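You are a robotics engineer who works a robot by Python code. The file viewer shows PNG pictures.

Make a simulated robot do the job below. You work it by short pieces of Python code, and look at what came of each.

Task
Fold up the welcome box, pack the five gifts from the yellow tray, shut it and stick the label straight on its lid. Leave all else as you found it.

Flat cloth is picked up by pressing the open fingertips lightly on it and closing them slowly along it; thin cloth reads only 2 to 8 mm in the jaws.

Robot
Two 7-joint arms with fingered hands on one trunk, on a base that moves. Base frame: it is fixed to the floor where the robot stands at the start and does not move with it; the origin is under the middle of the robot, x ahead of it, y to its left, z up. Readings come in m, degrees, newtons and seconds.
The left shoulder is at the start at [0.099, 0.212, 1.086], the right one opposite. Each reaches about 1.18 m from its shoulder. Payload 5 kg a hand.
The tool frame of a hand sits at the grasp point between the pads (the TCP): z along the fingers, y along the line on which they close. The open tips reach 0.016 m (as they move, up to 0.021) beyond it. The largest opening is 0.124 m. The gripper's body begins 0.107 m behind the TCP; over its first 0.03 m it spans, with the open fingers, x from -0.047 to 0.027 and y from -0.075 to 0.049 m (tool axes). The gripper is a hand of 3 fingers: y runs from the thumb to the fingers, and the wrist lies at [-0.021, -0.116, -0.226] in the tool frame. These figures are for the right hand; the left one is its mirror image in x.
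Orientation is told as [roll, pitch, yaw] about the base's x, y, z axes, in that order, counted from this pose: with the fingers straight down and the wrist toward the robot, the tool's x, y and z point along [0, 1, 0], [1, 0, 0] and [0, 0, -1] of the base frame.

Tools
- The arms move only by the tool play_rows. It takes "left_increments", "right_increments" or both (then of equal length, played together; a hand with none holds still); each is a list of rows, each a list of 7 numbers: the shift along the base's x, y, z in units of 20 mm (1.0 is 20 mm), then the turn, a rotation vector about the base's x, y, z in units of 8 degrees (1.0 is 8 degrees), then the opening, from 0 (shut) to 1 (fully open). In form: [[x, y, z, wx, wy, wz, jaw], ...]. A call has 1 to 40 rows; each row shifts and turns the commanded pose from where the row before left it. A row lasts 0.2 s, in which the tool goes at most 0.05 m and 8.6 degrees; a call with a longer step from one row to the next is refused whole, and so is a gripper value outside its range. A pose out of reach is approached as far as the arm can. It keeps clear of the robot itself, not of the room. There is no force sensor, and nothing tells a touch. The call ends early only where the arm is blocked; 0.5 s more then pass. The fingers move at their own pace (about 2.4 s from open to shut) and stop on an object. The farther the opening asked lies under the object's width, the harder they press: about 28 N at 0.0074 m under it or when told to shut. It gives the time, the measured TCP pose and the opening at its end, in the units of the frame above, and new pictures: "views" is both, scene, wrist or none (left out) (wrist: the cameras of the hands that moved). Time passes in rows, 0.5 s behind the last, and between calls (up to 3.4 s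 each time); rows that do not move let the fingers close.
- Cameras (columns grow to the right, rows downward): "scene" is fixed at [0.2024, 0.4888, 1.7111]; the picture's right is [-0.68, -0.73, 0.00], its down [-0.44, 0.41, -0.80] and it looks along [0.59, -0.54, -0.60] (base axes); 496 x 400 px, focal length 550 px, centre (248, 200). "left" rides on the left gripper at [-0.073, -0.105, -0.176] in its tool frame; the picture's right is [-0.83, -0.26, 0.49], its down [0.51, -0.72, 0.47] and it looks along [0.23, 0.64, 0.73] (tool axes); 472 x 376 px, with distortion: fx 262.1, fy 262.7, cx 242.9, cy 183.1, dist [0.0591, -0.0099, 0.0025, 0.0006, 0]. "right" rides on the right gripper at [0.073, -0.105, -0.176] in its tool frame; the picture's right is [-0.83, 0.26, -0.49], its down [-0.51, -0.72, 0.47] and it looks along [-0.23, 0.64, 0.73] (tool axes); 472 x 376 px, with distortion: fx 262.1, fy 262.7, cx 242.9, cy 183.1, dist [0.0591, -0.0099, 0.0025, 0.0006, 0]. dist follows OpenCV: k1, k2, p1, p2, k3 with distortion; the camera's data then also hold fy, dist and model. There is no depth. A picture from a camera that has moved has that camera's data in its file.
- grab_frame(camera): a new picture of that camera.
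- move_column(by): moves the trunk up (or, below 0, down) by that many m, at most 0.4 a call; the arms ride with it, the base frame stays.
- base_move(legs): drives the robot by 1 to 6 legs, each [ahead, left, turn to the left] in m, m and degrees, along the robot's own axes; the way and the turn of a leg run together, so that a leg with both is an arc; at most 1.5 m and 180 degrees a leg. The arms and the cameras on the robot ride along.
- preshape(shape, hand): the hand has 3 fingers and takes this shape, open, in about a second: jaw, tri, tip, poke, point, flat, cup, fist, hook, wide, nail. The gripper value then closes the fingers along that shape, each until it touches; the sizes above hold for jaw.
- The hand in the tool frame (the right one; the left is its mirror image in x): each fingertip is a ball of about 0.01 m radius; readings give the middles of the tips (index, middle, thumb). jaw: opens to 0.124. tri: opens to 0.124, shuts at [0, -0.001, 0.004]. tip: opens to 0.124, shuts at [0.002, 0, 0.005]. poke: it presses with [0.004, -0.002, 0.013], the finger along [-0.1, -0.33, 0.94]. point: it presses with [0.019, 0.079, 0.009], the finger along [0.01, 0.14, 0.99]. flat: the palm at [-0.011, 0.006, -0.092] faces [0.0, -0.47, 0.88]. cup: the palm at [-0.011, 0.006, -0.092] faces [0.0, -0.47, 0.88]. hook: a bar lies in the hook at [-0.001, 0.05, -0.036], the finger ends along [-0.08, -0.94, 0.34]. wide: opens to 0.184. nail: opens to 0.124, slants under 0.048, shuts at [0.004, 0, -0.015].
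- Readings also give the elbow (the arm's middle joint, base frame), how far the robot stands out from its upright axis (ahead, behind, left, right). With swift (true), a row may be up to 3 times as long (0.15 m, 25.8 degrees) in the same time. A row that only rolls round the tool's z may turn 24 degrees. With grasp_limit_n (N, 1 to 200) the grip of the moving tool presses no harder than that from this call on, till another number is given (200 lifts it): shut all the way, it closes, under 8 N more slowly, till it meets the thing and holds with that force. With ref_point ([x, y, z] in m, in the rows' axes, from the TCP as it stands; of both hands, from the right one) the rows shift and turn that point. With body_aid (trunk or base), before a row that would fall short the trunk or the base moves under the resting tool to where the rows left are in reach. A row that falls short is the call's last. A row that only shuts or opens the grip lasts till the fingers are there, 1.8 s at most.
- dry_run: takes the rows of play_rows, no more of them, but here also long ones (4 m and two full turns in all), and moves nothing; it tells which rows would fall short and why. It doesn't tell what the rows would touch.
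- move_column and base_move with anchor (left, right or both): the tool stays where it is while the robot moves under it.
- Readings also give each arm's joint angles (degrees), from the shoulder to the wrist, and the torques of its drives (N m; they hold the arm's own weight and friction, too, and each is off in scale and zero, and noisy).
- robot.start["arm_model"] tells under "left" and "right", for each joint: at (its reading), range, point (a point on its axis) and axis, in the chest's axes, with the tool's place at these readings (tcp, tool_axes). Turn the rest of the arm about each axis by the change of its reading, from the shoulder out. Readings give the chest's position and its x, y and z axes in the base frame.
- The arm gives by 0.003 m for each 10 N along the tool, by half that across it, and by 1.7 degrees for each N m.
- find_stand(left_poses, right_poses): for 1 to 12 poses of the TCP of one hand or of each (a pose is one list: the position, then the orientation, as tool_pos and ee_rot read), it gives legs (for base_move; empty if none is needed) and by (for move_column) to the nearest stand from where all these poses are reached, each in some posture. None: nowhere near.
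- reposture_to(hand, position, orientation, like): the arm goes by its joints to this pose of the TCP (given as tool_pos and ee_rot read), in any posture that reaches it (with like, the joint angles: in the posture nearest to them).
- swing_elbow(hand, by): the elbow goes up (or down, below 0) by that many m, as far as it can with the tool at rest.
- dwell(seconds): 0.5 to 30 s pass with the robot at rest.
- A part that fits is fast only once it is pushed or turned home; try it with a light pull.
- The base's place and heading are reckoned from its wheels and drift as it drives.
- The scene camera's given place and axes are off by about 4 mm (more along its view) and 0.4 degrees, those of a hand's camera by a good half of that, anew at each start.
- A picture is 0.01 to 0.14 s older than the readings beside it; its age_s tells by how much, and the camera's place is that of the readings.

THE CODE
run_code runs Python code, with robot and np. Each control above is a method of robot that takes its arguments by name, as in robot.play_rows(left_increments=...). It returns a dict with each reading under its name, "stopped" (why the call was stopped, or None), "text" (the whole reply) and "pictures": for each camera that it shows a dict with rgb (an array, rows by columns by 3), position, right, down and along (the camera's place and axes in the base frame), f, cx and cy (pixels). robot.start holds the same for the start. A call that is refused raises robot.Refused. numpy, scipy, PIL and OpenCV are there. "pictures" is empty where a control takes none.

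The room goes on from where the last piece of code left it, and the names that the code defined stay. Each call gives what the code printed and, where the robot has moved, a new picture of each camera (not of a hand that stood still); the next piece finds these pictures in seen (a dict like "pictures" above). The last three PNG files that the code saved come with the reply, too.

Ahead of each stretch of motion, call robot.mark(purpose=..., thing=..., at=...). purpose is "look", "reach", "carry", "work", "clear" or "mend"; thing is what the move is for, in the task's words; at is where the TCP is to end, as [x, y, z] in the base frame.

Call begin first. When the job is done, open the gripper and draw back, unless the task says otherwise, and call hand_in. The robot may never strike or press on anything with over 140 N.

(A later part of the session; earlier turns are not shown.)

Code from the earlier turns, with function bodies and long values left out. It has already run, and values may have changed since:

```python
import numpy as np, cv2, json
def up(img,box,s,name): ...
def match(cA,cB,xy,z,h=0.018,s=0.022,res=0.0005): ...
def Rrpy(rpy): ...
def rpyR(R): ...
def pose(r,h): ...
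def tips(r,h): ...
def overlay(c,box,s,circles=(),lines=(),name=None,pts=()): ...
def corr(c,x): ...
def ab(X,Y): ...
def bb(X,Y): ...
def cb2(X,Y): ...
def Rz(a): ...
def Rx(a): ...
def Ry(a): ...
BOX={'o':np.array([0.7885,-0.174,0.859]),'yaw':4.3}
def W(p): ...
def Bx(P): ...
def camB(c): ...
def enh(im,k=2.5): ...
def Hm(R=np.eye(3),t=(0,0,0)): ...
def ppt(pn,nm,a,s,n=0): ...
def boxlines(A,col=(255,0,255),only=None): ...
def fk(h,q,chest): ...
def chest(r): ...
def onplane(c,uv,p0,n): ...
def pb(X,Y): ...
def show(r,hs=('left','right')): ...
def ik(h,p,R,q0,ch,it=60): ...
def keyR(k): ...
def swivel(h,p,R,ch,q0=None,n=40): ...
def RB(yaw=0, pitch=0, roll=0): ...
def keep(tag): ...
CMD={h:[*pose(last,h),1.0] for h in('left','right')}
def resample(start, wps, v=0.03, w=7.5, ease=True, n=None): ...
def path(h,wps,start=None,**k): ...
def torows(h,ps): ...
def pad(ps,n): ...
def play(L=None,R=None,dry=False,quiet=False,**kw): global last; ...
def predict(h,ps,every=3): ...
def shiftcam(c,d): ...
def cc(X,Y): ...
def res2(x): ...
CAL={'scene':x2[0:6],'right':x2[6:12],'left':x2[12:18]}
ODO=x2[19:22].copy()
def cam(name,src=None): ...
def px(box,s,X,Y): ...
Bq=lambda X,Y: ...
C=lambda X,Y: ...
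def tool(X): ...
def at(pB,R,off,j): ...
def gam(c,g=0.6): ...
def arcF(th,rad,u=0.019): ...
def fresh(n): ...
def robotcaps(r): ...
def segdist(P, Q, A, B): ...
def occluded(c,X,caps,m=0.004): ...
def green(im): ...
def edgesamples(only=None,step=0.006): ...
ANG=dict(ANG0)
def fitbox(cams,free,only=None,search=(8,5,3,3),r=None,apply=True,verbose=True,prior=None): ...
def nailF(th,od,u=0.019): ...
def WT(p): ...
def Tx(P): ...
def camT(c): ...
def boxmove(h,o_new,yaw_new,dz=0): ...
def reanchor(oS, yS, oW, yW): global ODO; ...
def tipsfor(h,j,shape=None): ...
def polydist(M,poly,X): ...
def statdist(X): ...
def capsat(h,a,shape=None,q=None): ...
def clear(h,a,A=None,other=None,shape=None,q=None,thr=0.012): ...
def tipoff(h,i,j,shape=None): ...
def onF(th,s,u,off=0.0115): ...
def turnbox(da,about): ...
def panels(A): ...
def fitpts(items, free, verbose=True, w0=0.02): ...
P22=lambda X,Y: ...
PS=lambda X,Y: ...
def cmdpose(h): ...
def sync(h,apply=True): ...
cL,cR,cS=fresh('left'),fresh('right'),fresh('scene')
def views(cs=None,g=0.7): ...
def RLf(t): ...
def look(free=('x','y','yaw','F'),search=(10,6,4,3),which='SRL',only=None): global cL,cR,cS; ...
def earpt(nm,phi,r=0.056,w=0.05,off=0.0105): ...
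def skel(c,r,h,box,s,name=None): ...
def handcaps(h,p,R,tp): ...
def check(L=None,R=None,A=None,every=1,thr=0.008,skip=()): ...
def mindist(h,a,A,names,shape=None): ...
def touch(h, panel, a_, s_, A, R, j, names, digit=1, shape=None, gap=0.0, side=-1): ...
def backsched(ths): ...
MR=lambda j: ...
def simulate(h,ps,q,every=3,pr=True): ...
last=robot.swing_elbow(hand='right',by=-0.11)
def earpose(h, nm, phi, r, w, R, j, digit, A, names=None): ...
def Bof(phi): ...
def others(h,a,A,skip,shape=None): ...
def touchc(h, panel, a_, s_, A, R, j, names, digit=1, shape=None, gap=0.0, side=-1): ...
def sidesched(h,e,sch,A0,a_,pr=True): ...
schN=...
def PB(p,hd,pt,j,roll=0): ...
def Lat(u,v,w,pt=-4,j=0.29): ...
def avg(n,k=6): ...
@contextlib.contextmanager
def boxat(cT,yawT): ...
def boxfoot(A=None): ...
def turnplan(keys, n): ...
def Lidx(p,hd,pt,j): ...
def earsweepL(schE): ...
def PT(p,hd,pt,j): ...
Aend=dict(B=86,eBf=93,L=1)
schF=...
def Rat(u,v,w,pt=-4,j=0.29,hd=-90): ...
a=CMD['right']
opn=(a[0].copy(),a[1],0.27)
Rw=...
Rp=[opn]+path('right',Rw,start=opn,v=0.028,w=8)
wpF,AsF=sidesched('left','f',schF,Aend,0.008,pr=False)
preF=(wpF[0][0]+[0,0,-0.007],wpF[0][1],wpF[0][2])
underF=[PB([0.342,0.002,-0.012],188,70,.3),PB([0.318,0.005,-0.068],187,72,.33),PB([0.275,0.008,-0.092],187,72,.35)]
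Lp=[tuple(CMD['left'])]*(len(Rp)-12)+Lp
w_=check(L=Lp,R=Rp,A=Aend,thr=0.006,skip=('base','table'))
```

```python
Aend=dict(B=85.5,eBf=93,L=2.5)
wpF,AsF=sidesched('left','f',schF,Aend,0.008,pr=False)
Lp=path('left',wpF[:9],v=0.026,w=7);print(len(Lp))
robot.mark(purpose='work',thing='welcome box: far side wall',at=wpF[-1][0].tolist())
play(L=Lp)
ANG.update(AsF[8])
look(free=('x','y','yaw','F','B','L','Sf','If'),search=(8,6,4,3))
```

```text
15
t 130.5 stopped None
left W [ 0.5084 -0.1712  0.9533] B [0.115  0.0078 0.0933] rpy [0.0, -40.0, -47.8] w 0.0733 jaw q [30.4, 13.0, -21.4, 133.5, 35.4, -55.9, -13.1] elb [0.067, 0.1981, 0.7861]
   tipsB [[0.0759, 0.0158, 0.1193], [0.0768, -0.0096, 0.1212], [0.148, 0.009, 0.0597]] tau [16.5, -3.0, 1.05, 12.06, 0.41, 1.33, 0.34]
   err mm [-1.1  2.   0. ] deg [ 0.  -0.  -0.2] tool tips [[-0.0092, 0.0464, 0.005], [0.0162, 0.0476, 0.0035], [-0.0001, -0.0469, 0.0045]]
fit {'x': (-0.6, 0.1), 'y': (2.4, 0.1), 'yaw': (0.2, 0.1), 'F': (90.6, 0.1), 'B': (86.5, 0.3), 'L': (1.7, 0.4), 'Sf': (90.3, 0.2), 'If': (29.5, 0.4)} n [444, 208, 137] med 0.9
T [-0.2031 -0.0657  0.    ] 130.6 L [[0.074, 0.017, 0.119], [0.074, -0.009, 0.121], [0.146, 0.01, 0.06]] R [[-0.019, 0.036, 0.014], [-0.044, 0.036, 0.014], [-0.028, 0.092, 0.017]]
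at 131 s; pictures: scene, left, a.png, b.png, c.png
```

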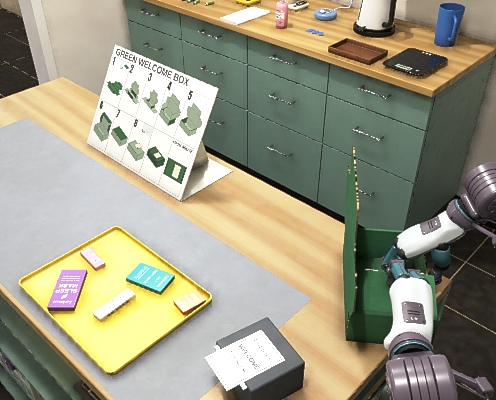

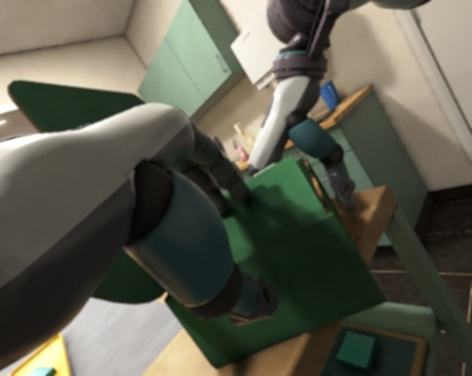

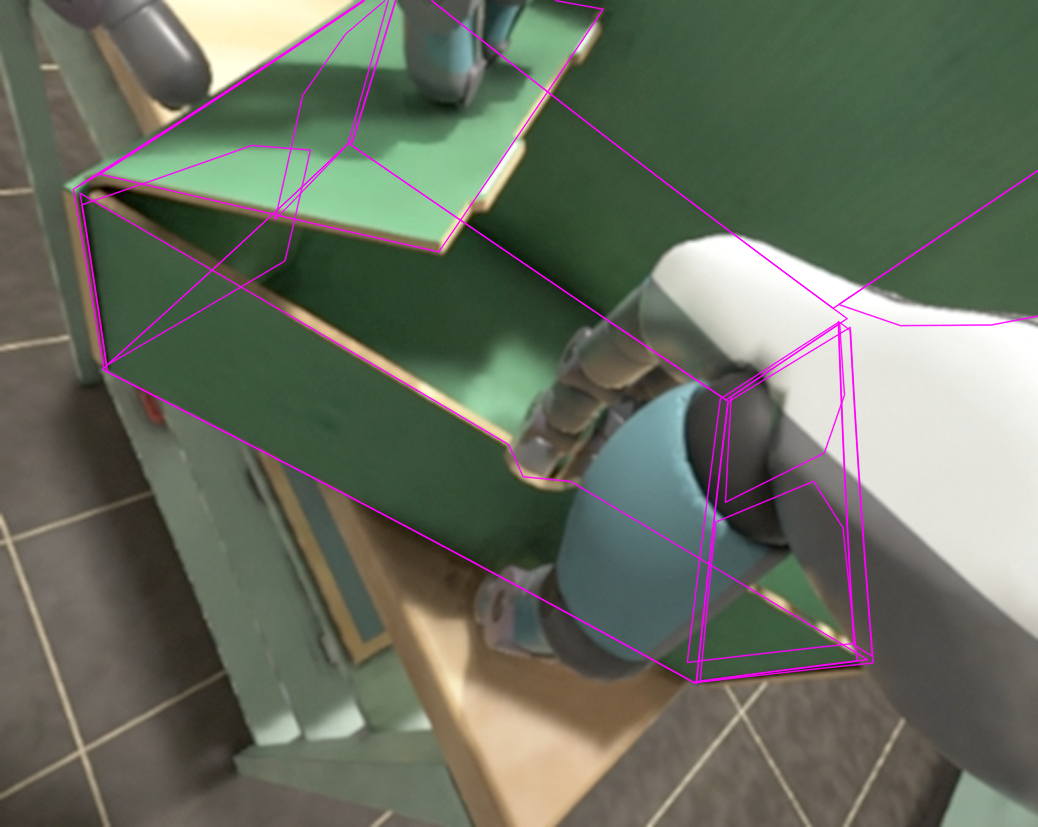

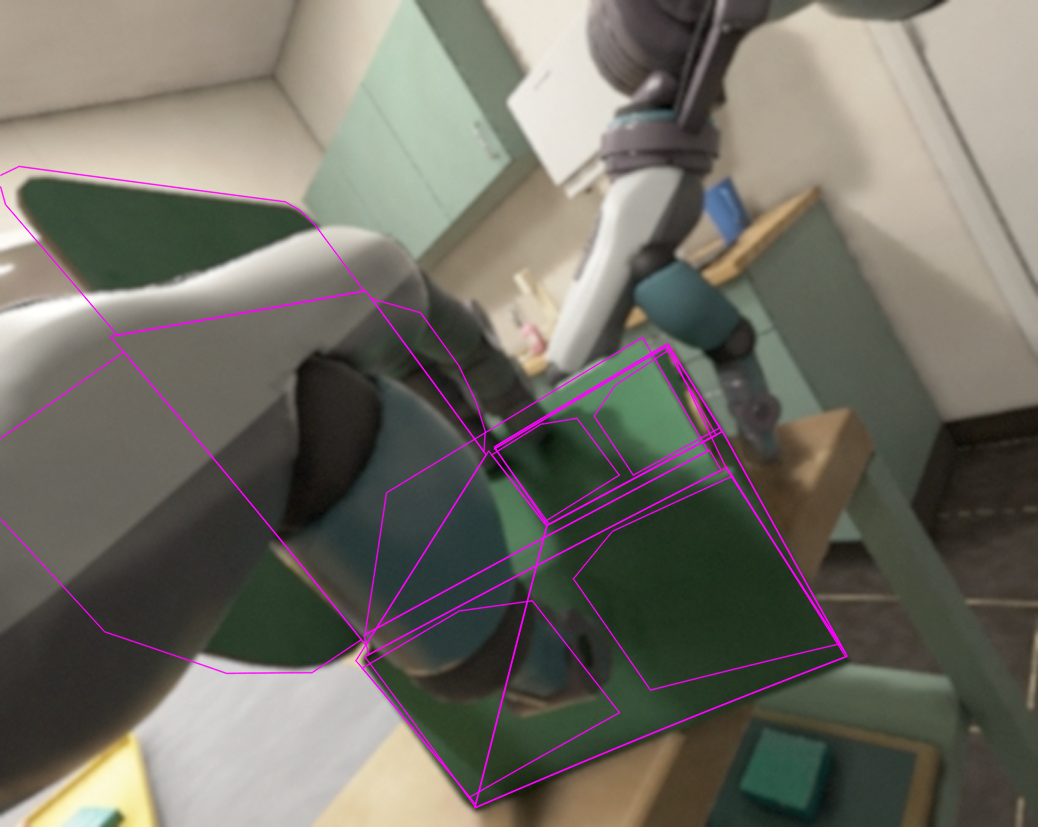

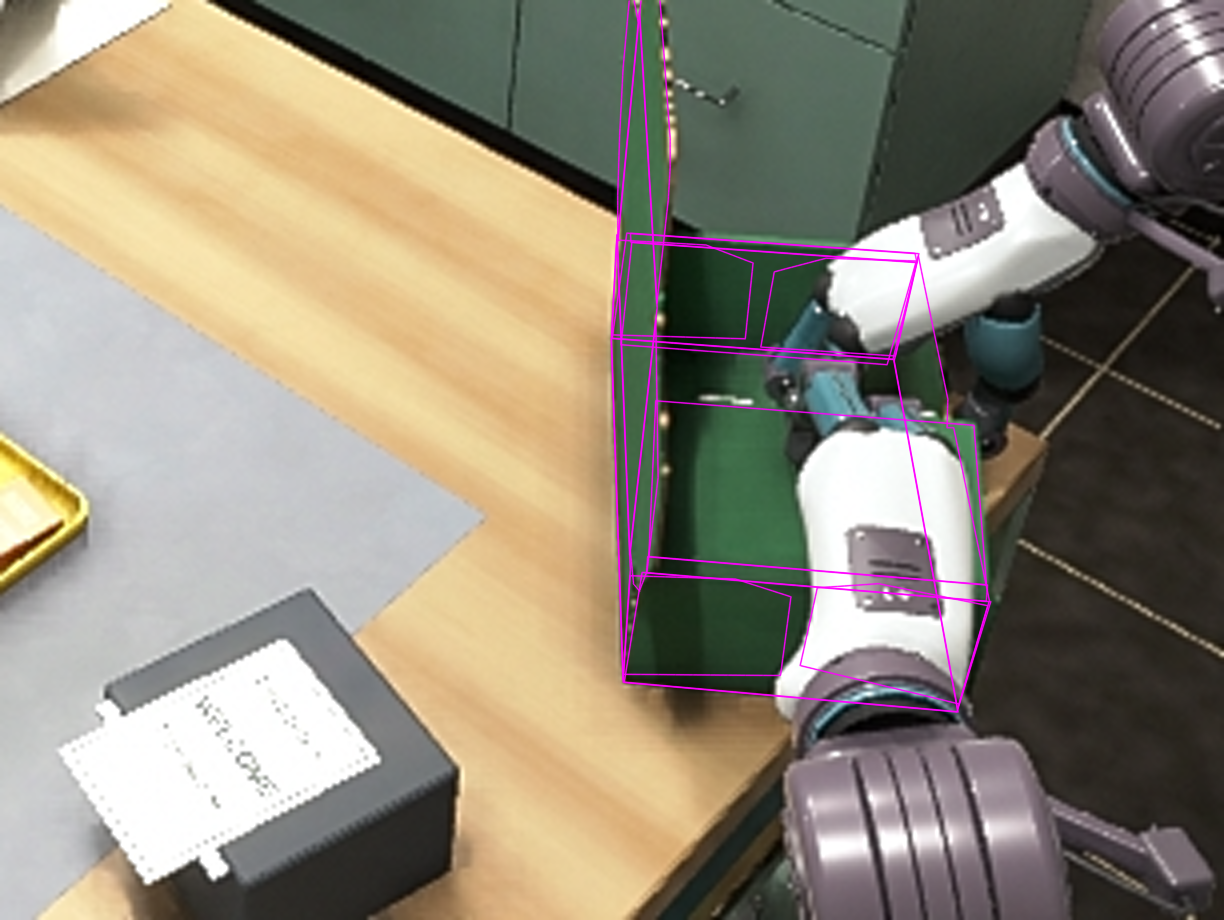

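```python
wpF,AsF=sidesched('left','f',schF,Aend,0.010,pr=False)
Lp=path('left',wpF[9:12],v=0.02,w=6);print(len(Lp))
play(L=Lp)
ANG.update(AsF[11]);ANG.update(eFf=96)
look(free=('x','y','yaw','F','B','L','Sf','If'),search=(6,4,3))
```

```text
7
t 132.4 stopped None
left W [ 0.5125 -0.1732  0.9073] B [0.1086 0.0067 0.0473] rpy [0.0, -8.0, -49.3] w 0.0518 jaw q [47.7, 12.0, -30.5, 125.9, 31.0, -90.3, -0.9] elb [0.2002, 0.1878, 0.8219]
   tipsB [[0.071, 0.0157, 0.0471], [0.0717, -0.0092, 0.0476], [0.1456, 0.0056, 0.0385]] tau [23.82, -5.34, 3.72, 10.38, 0.03, 0.65, 0.12]
   err mm [-2.4 -0.1  1.3] deg [ 0.  -0.   0.1] tool tips [[-0.009, 0.0371, 0.0054], [0.0159, 0.0366, 0.0048], [0.0012, -0.0379, 0.0036]]
fit {'x': (0.4, 0.2), 'y': (-0.4, 0.2), 'yaw': (-0.1, 0.1), 'F': (91.0, 0.2), 'B': (86.5, 0.3), 'L': (1.9, 0.5), 'Sf': (88.2, 0.2), 'If': (47.1, 17.4)} n [401, 137, 126] med 0.89
T [-0.2027 -0.0662  0.    ] 130.5 L [[0.072, 0.016, 0.047], [0.072, -0.009, 0.048], [0.146, 0.006, 0.038]] R [[-0.02, 0.037, 0.015], [-0.042, 0.035, 0.014], [-0.028, 0.092, 0.017]]
at 132 s; pictures: scene, left, a.png, b.png, c.png
```

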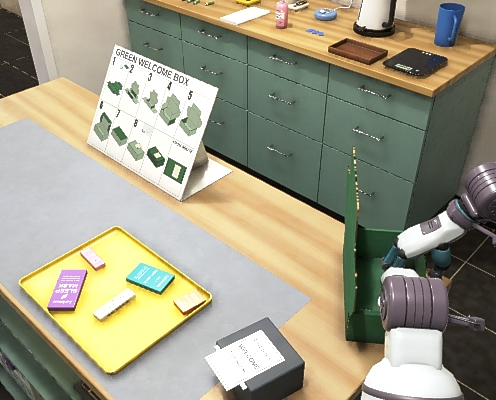

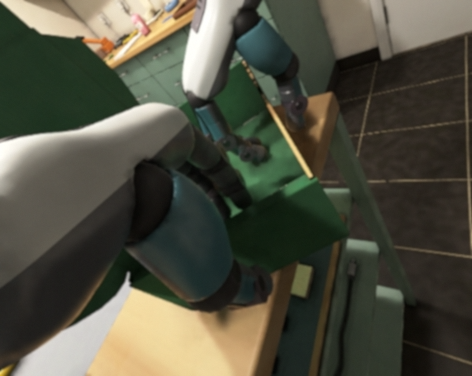

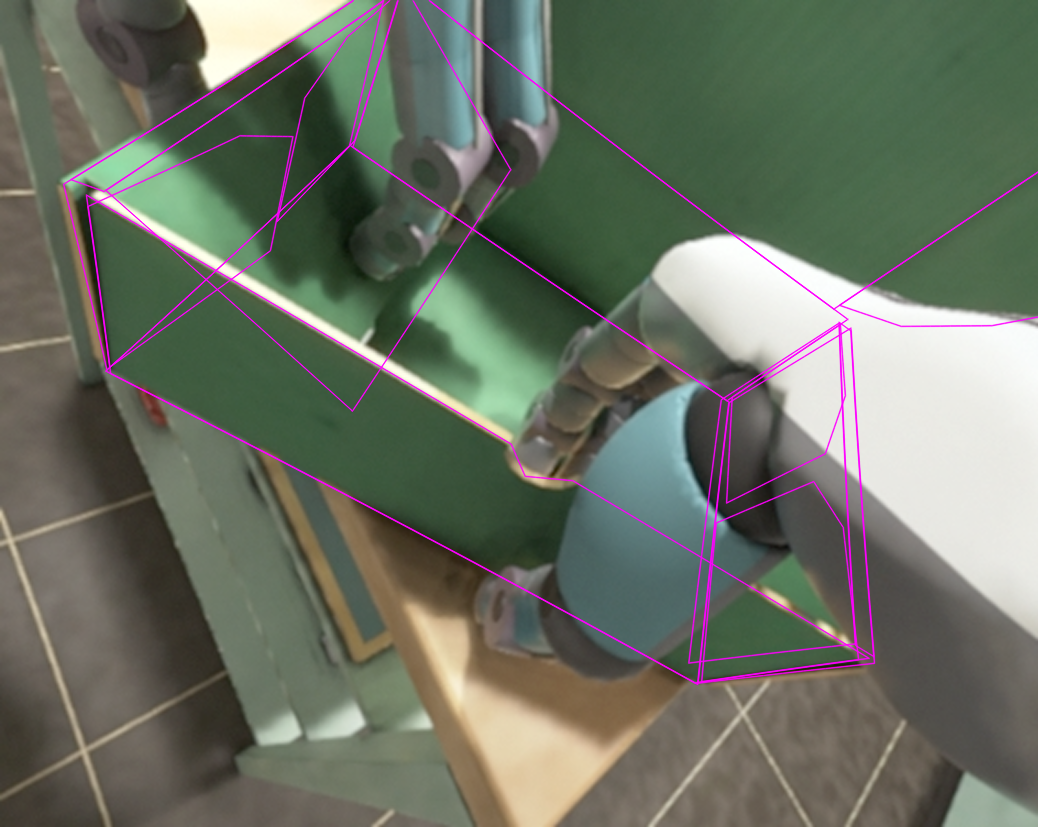

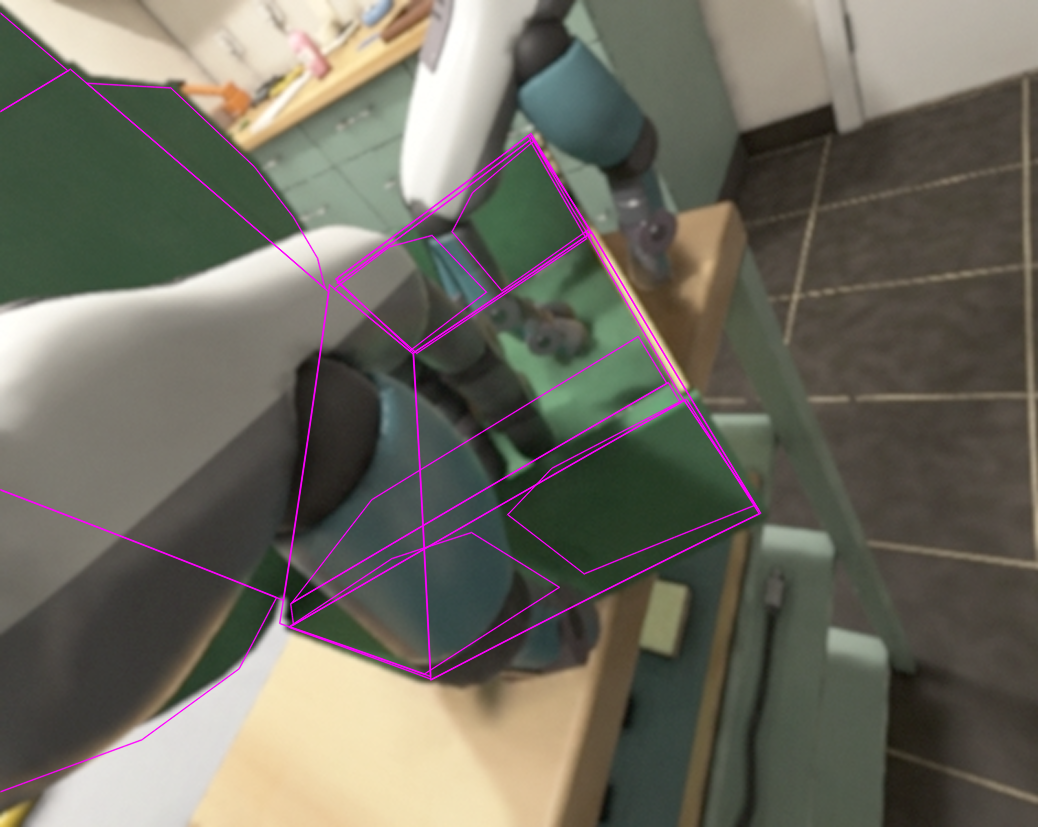

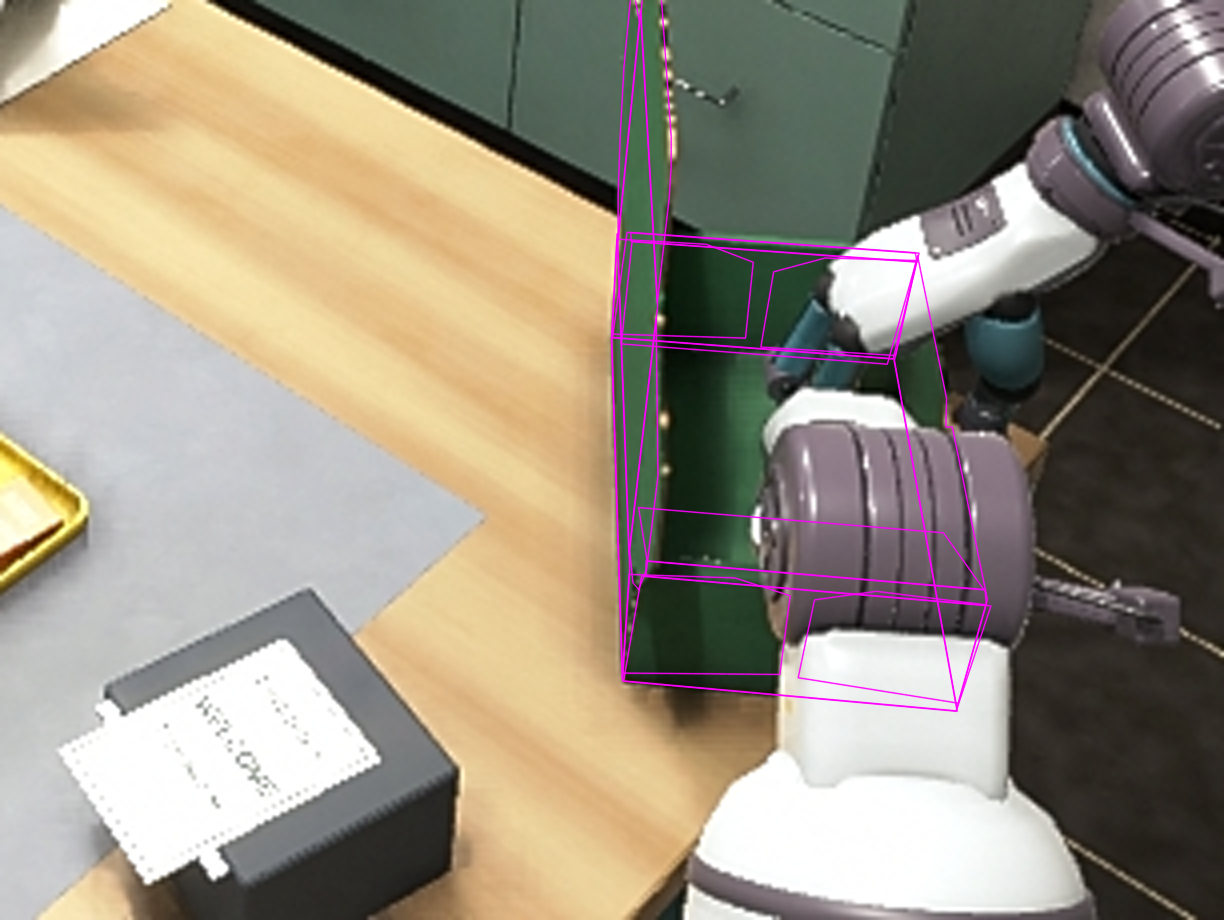

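```python
a=wpF[-1];fin=(W([0.1195,0.005,0.029]),a[1],0.0)
Lp=path('left',[wpF[12],fin],n=6,ease=False);Lp+=[Lp[-1]]*4
play(L=Lp,grasp_limit_n=200)
ANG.update(Sf=90,Rf=90,If=90,eFf=90,eBf=90)
look(free=('x','y','yaw','F','B','L'),search=(5,4,3))
```

```text
t 134.9 stopped None
left W [ 0.5075 -0.1657  0.8899] B [0.1181 0.0059 0.0299] rpy [0.0, -0.5, -49.3] w 0.0331 jaw q [50.4, 13.0, -33.3, 123.5, 31.7, -95.6, 1.5] elb [0.2197, 0.1915, 0.8316]
   tipsB [[0.0905, 0.0135, 0.0254], [0.09, -0.0103, 0.0268], [0.1326, 0.0065, 0.0289]] tau [22.24, -1.36, 4.37, 10.67, 0.42, -1.73, 0.01]
   err mm [ 0.2 -1.7  0.9] deg [-0.4 -0.3  0.1] tool tips [[-0.0077, 0.0275, 0.0047], [0.0161, 0.0281, 0.0033], [-0.0005, -0.0145, 0.0009]]
fit {'x': (-1.1, 0.1), 'y': (-0.5, 0.1), 'yaw': (0.2, 0.1), 'F': (90.4, 0.2), 'B': (86.3, 0.3), 'L': (1.8, 0.5)} n [391, 137, 173] med 0.9
T [-0.2038 -0.0665  0.    ] 130.7 L [[0.09, 0.012, 0.025], [0.09, -0.012, 0.027], [0.132, 0.005, 0.029]] R [[-0.019, 0.037, 0.016], [-0.042, 0.037, 0.015], [-0.027, 0.093, 0.018]]
at 135 s; pictures: scene, left, a.png, b.png, c.png
```

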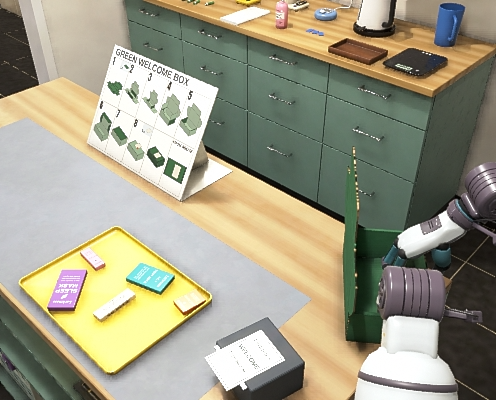

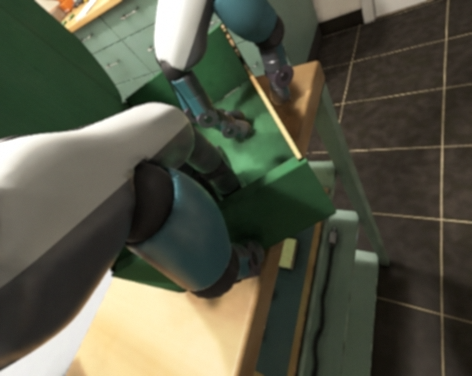

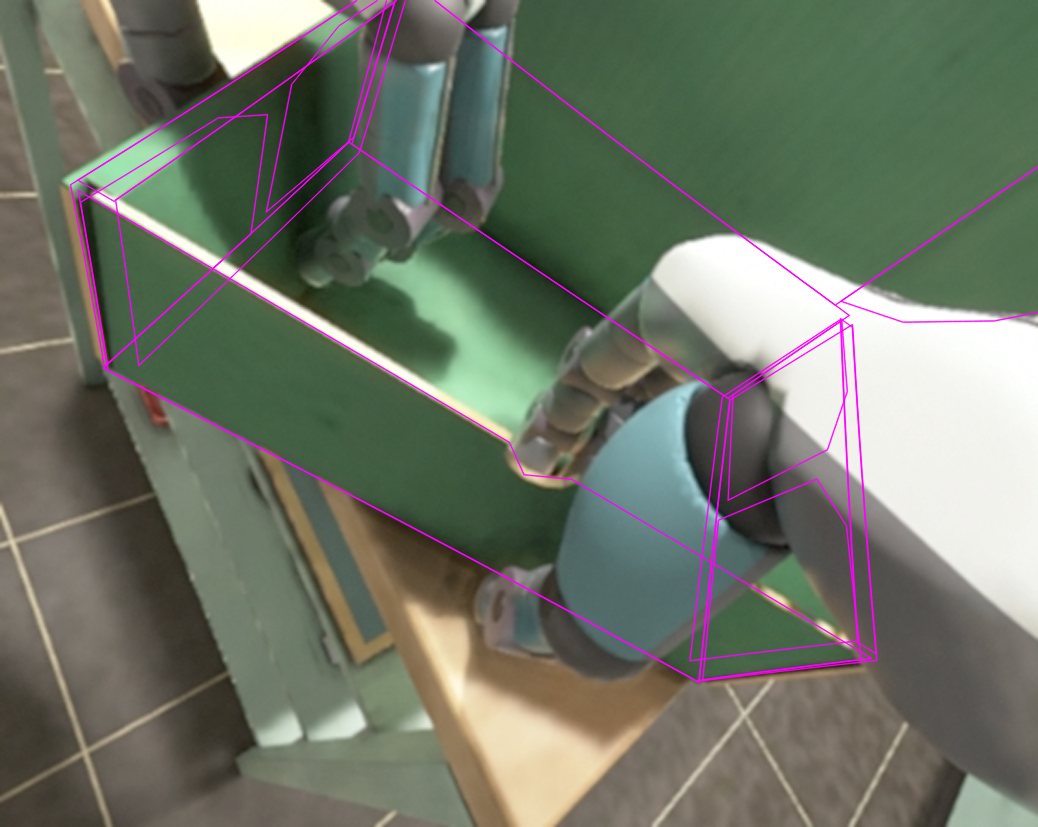

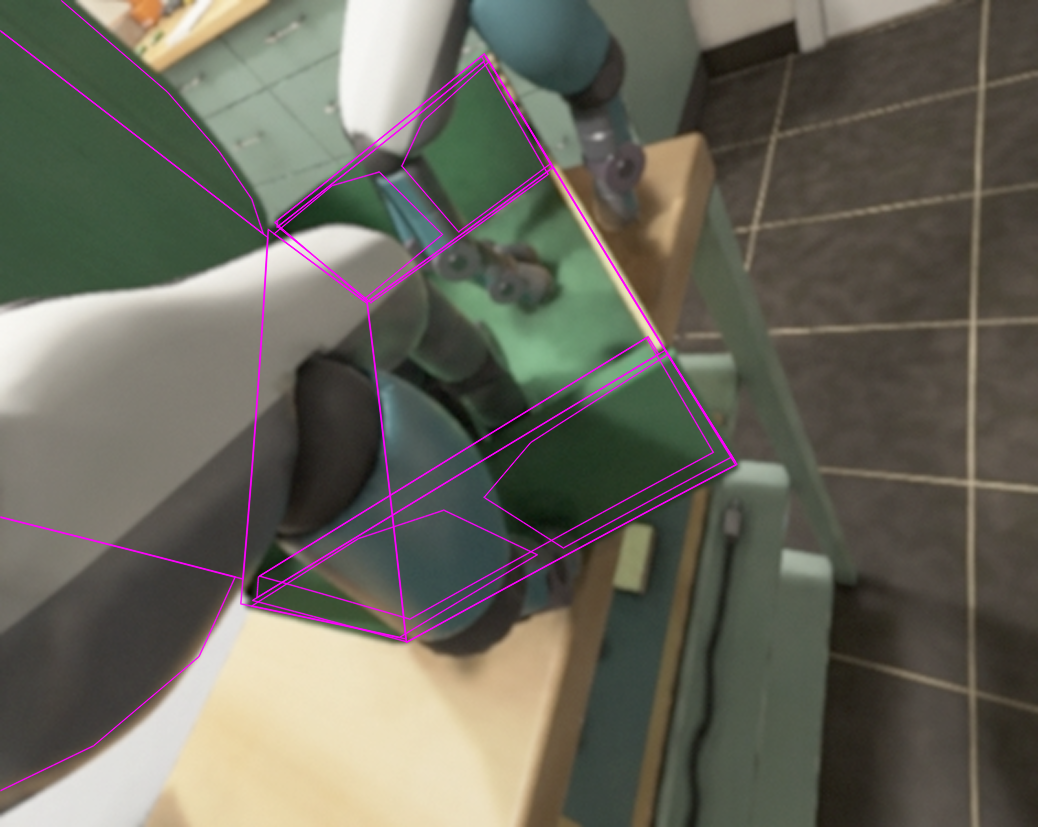

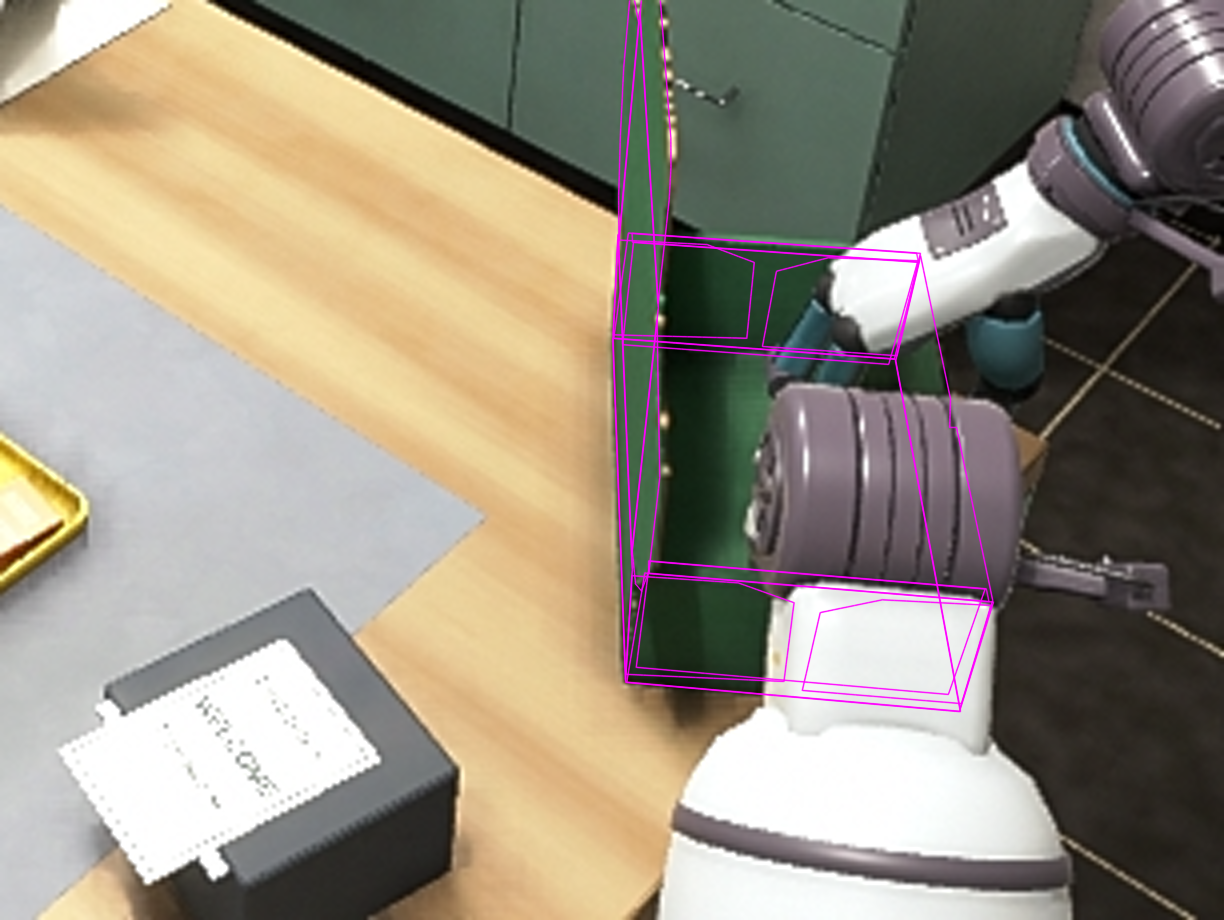

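```python
a=tuple(CMD['left'])
r=play(L=[a]*4,grasp_limit_n=200)
c=avg('right',4);up(gam(c,0.5)['rgb'],(20,20,260,200),4.5,'a.png')
```

```text
t 136.2 stopped None
left W [ 0.5075 -0.1655  0.8895] B [0.1179 0.0043 0.0295] rpy [0.1, -0.6, -49.3] w 0.0322 jaw q [50.3, 13.0, -33.3, 123.5, 31.7, -95.5, 1.4] elb [0.2181, 0.1936, 0.8326]
   tipsB [[0.0923, 0.0119, 0.026], [0.0902, -0.0122, 0.0263], [0.1318, 0.0049, 0.03]] tau [22.88, -1.79, 5.12, 10.39, 0.18, -1.35, 0.03]
   err mm [ 0.2 -1.5  0.5] deg [-0.4 -0.5  0.1] tool tips [[-0.0076, 0.0256, 0.0038], [0.0165, 0.0277, 0.0035], [-0.0006, -0.0139, -0.0006]]
at 136 s; pictures: scene, a.png
```

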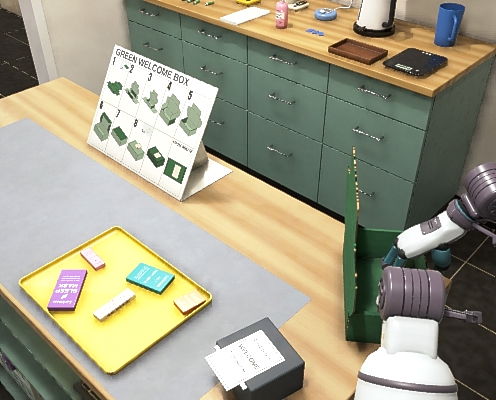

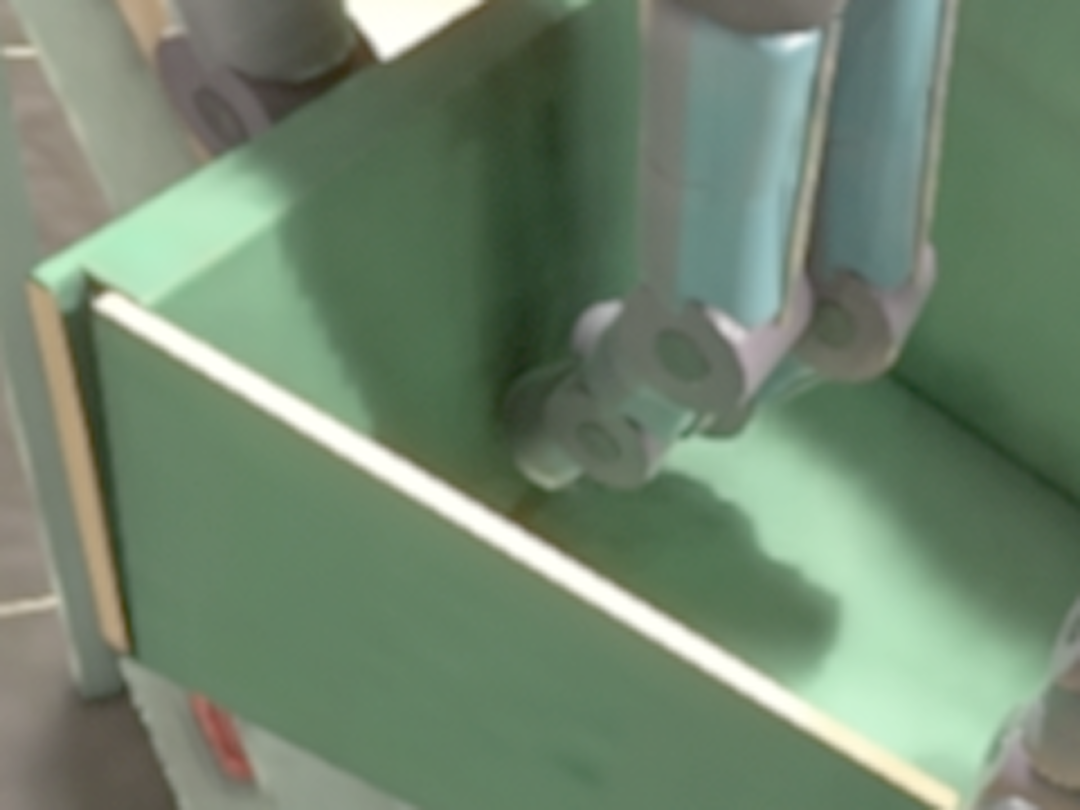

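```python
def pivot(a,off,Rnew,d=(0,0,0),j=None):
    c=a[0]+a[1]@np.array(off);return (c+np.array(d)-Rnew@np.array(off),Rnew,a[2] if j is None else j)
a=tuple(CMD['left']);th=[0,-0.014,0.0]
du=Rz(BOX['yaw'])@np.array([0.002,0,0])
Lp=[pivot(a,th,RB(180,2.5),du*0.5),pivot(a,th,RB(180,5),du)];Lp+=[Lp[-1]]*2
r=play(L=Lp)
c=avg('right',4);up(gam(c,0.5)['rgb'],(20,20,260,200),4.5,'a.png')
```

```text
t 137.9 stopped None
left W [ 0.5044 -0.1617  0.8917] B [0.1228 0.0042 0.0317] rpy [0.3, -5.1, -49.5] w 0.0138 jaw q [47.5, 14.4, -31.9, 125.8, 31.7, -90.7, 0.2] elb [0.1944, 0.2039, 0.8261]
   tipsB [[0.1077, 0.0129, 0.0291], [0.1065, -0.0109, 0.0288], [0.1304, 0.0058, 0.0312]] tau [26.51, -4.79, 6.67, 11.14, -0.4, 1.29, 0.1]
   err mm [-1.6  0.7  1.5] deg [ 0.1 -0.3 -0.2] tool tips [[-0.0087, 0.0148, 0.0039], [0.0151, 0.0159, 0.0044], [-0.0016, -0.0076, -0.0002]]
at 138 s; pictures: scene, left, a.png
```

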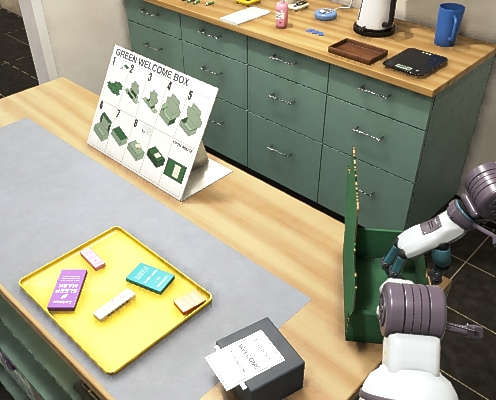

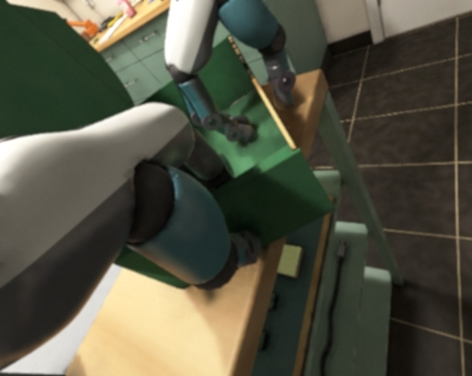

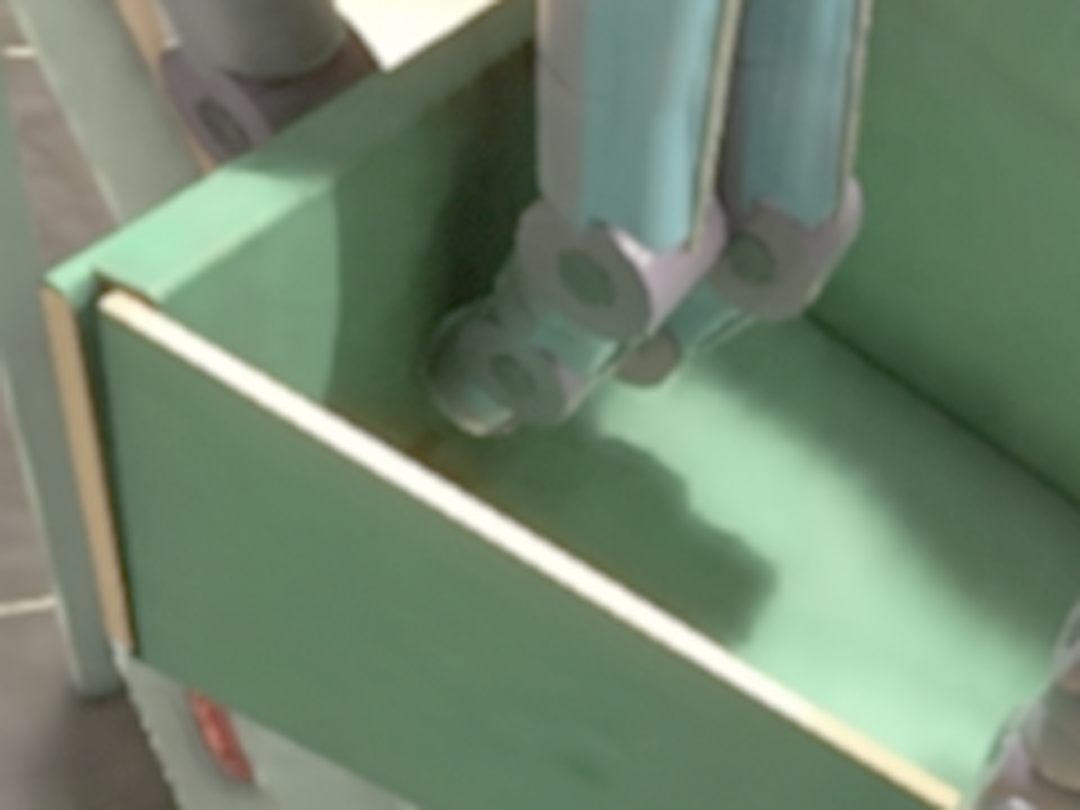

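```python
print(ODO,CAL.keys() if isinstance(CAL,dict) else CAL)
cS=avg('scene',10);cSg=cS
up(cS['rgb'],(10,220,220,380),6,'a.png')
```

```text
[-0.0023983   0.00200015  0.00199433] dict_keys(['scene', 'right', 'left'])
at 138 s; pictures: a.png
```

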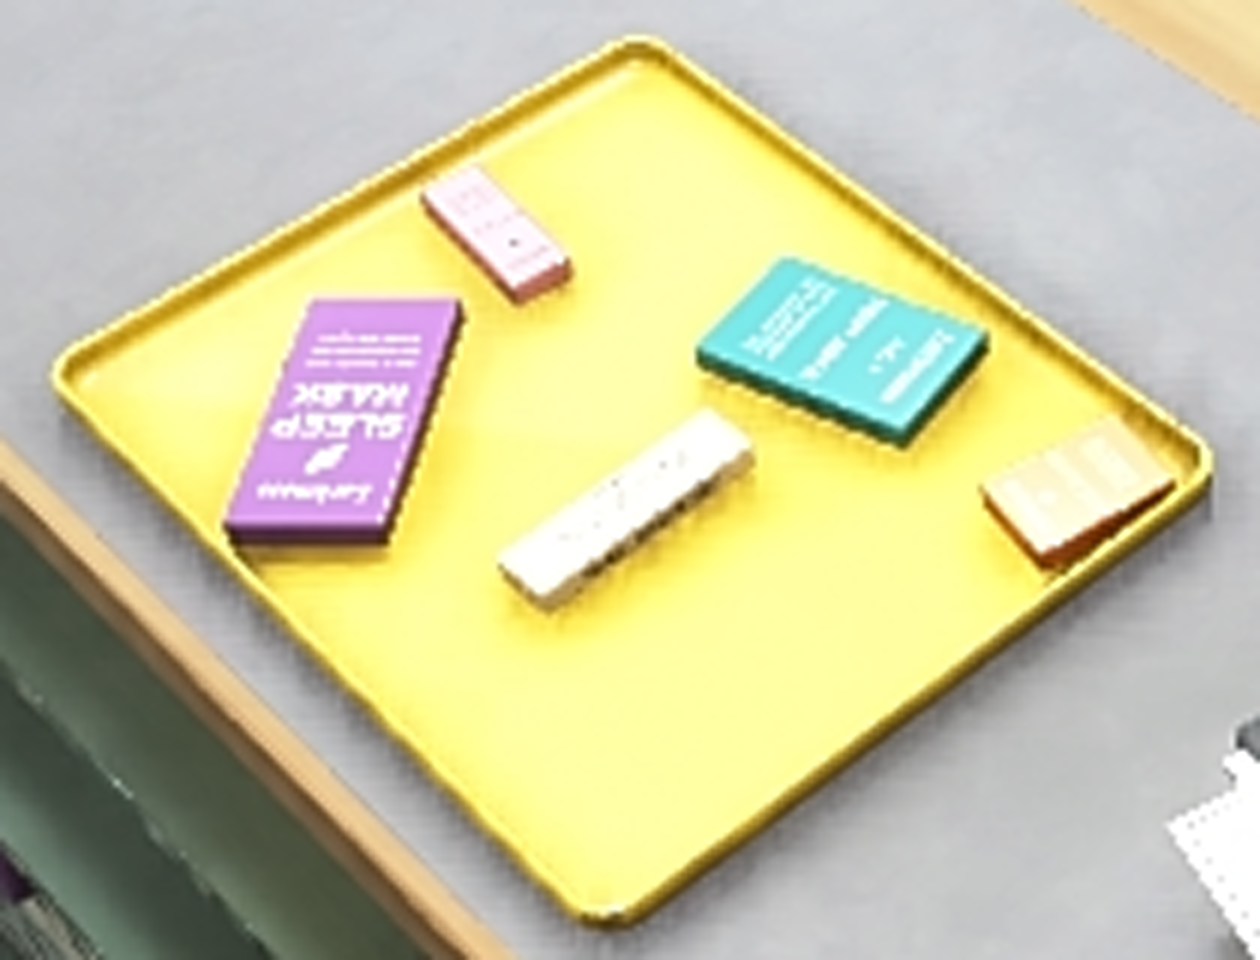

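```python
def enh(c,g=1.8):
    c=dict(c);c['rgb']=(255*(c['rgb']/255.)**g).astype(np.uint8);return c
e=enh(cS)
bA=(40,240,116,320);bB=(86,255,176,328);bC=(165,282,220,322)
up(e['rgb'],bA,13,'a.png');up(e['rgb'],bB,13,'b.png');up(e['rgb'],bC,18,'c.png')
```

```text
at 138 s; pictures: a.png, b.png, c.png
```

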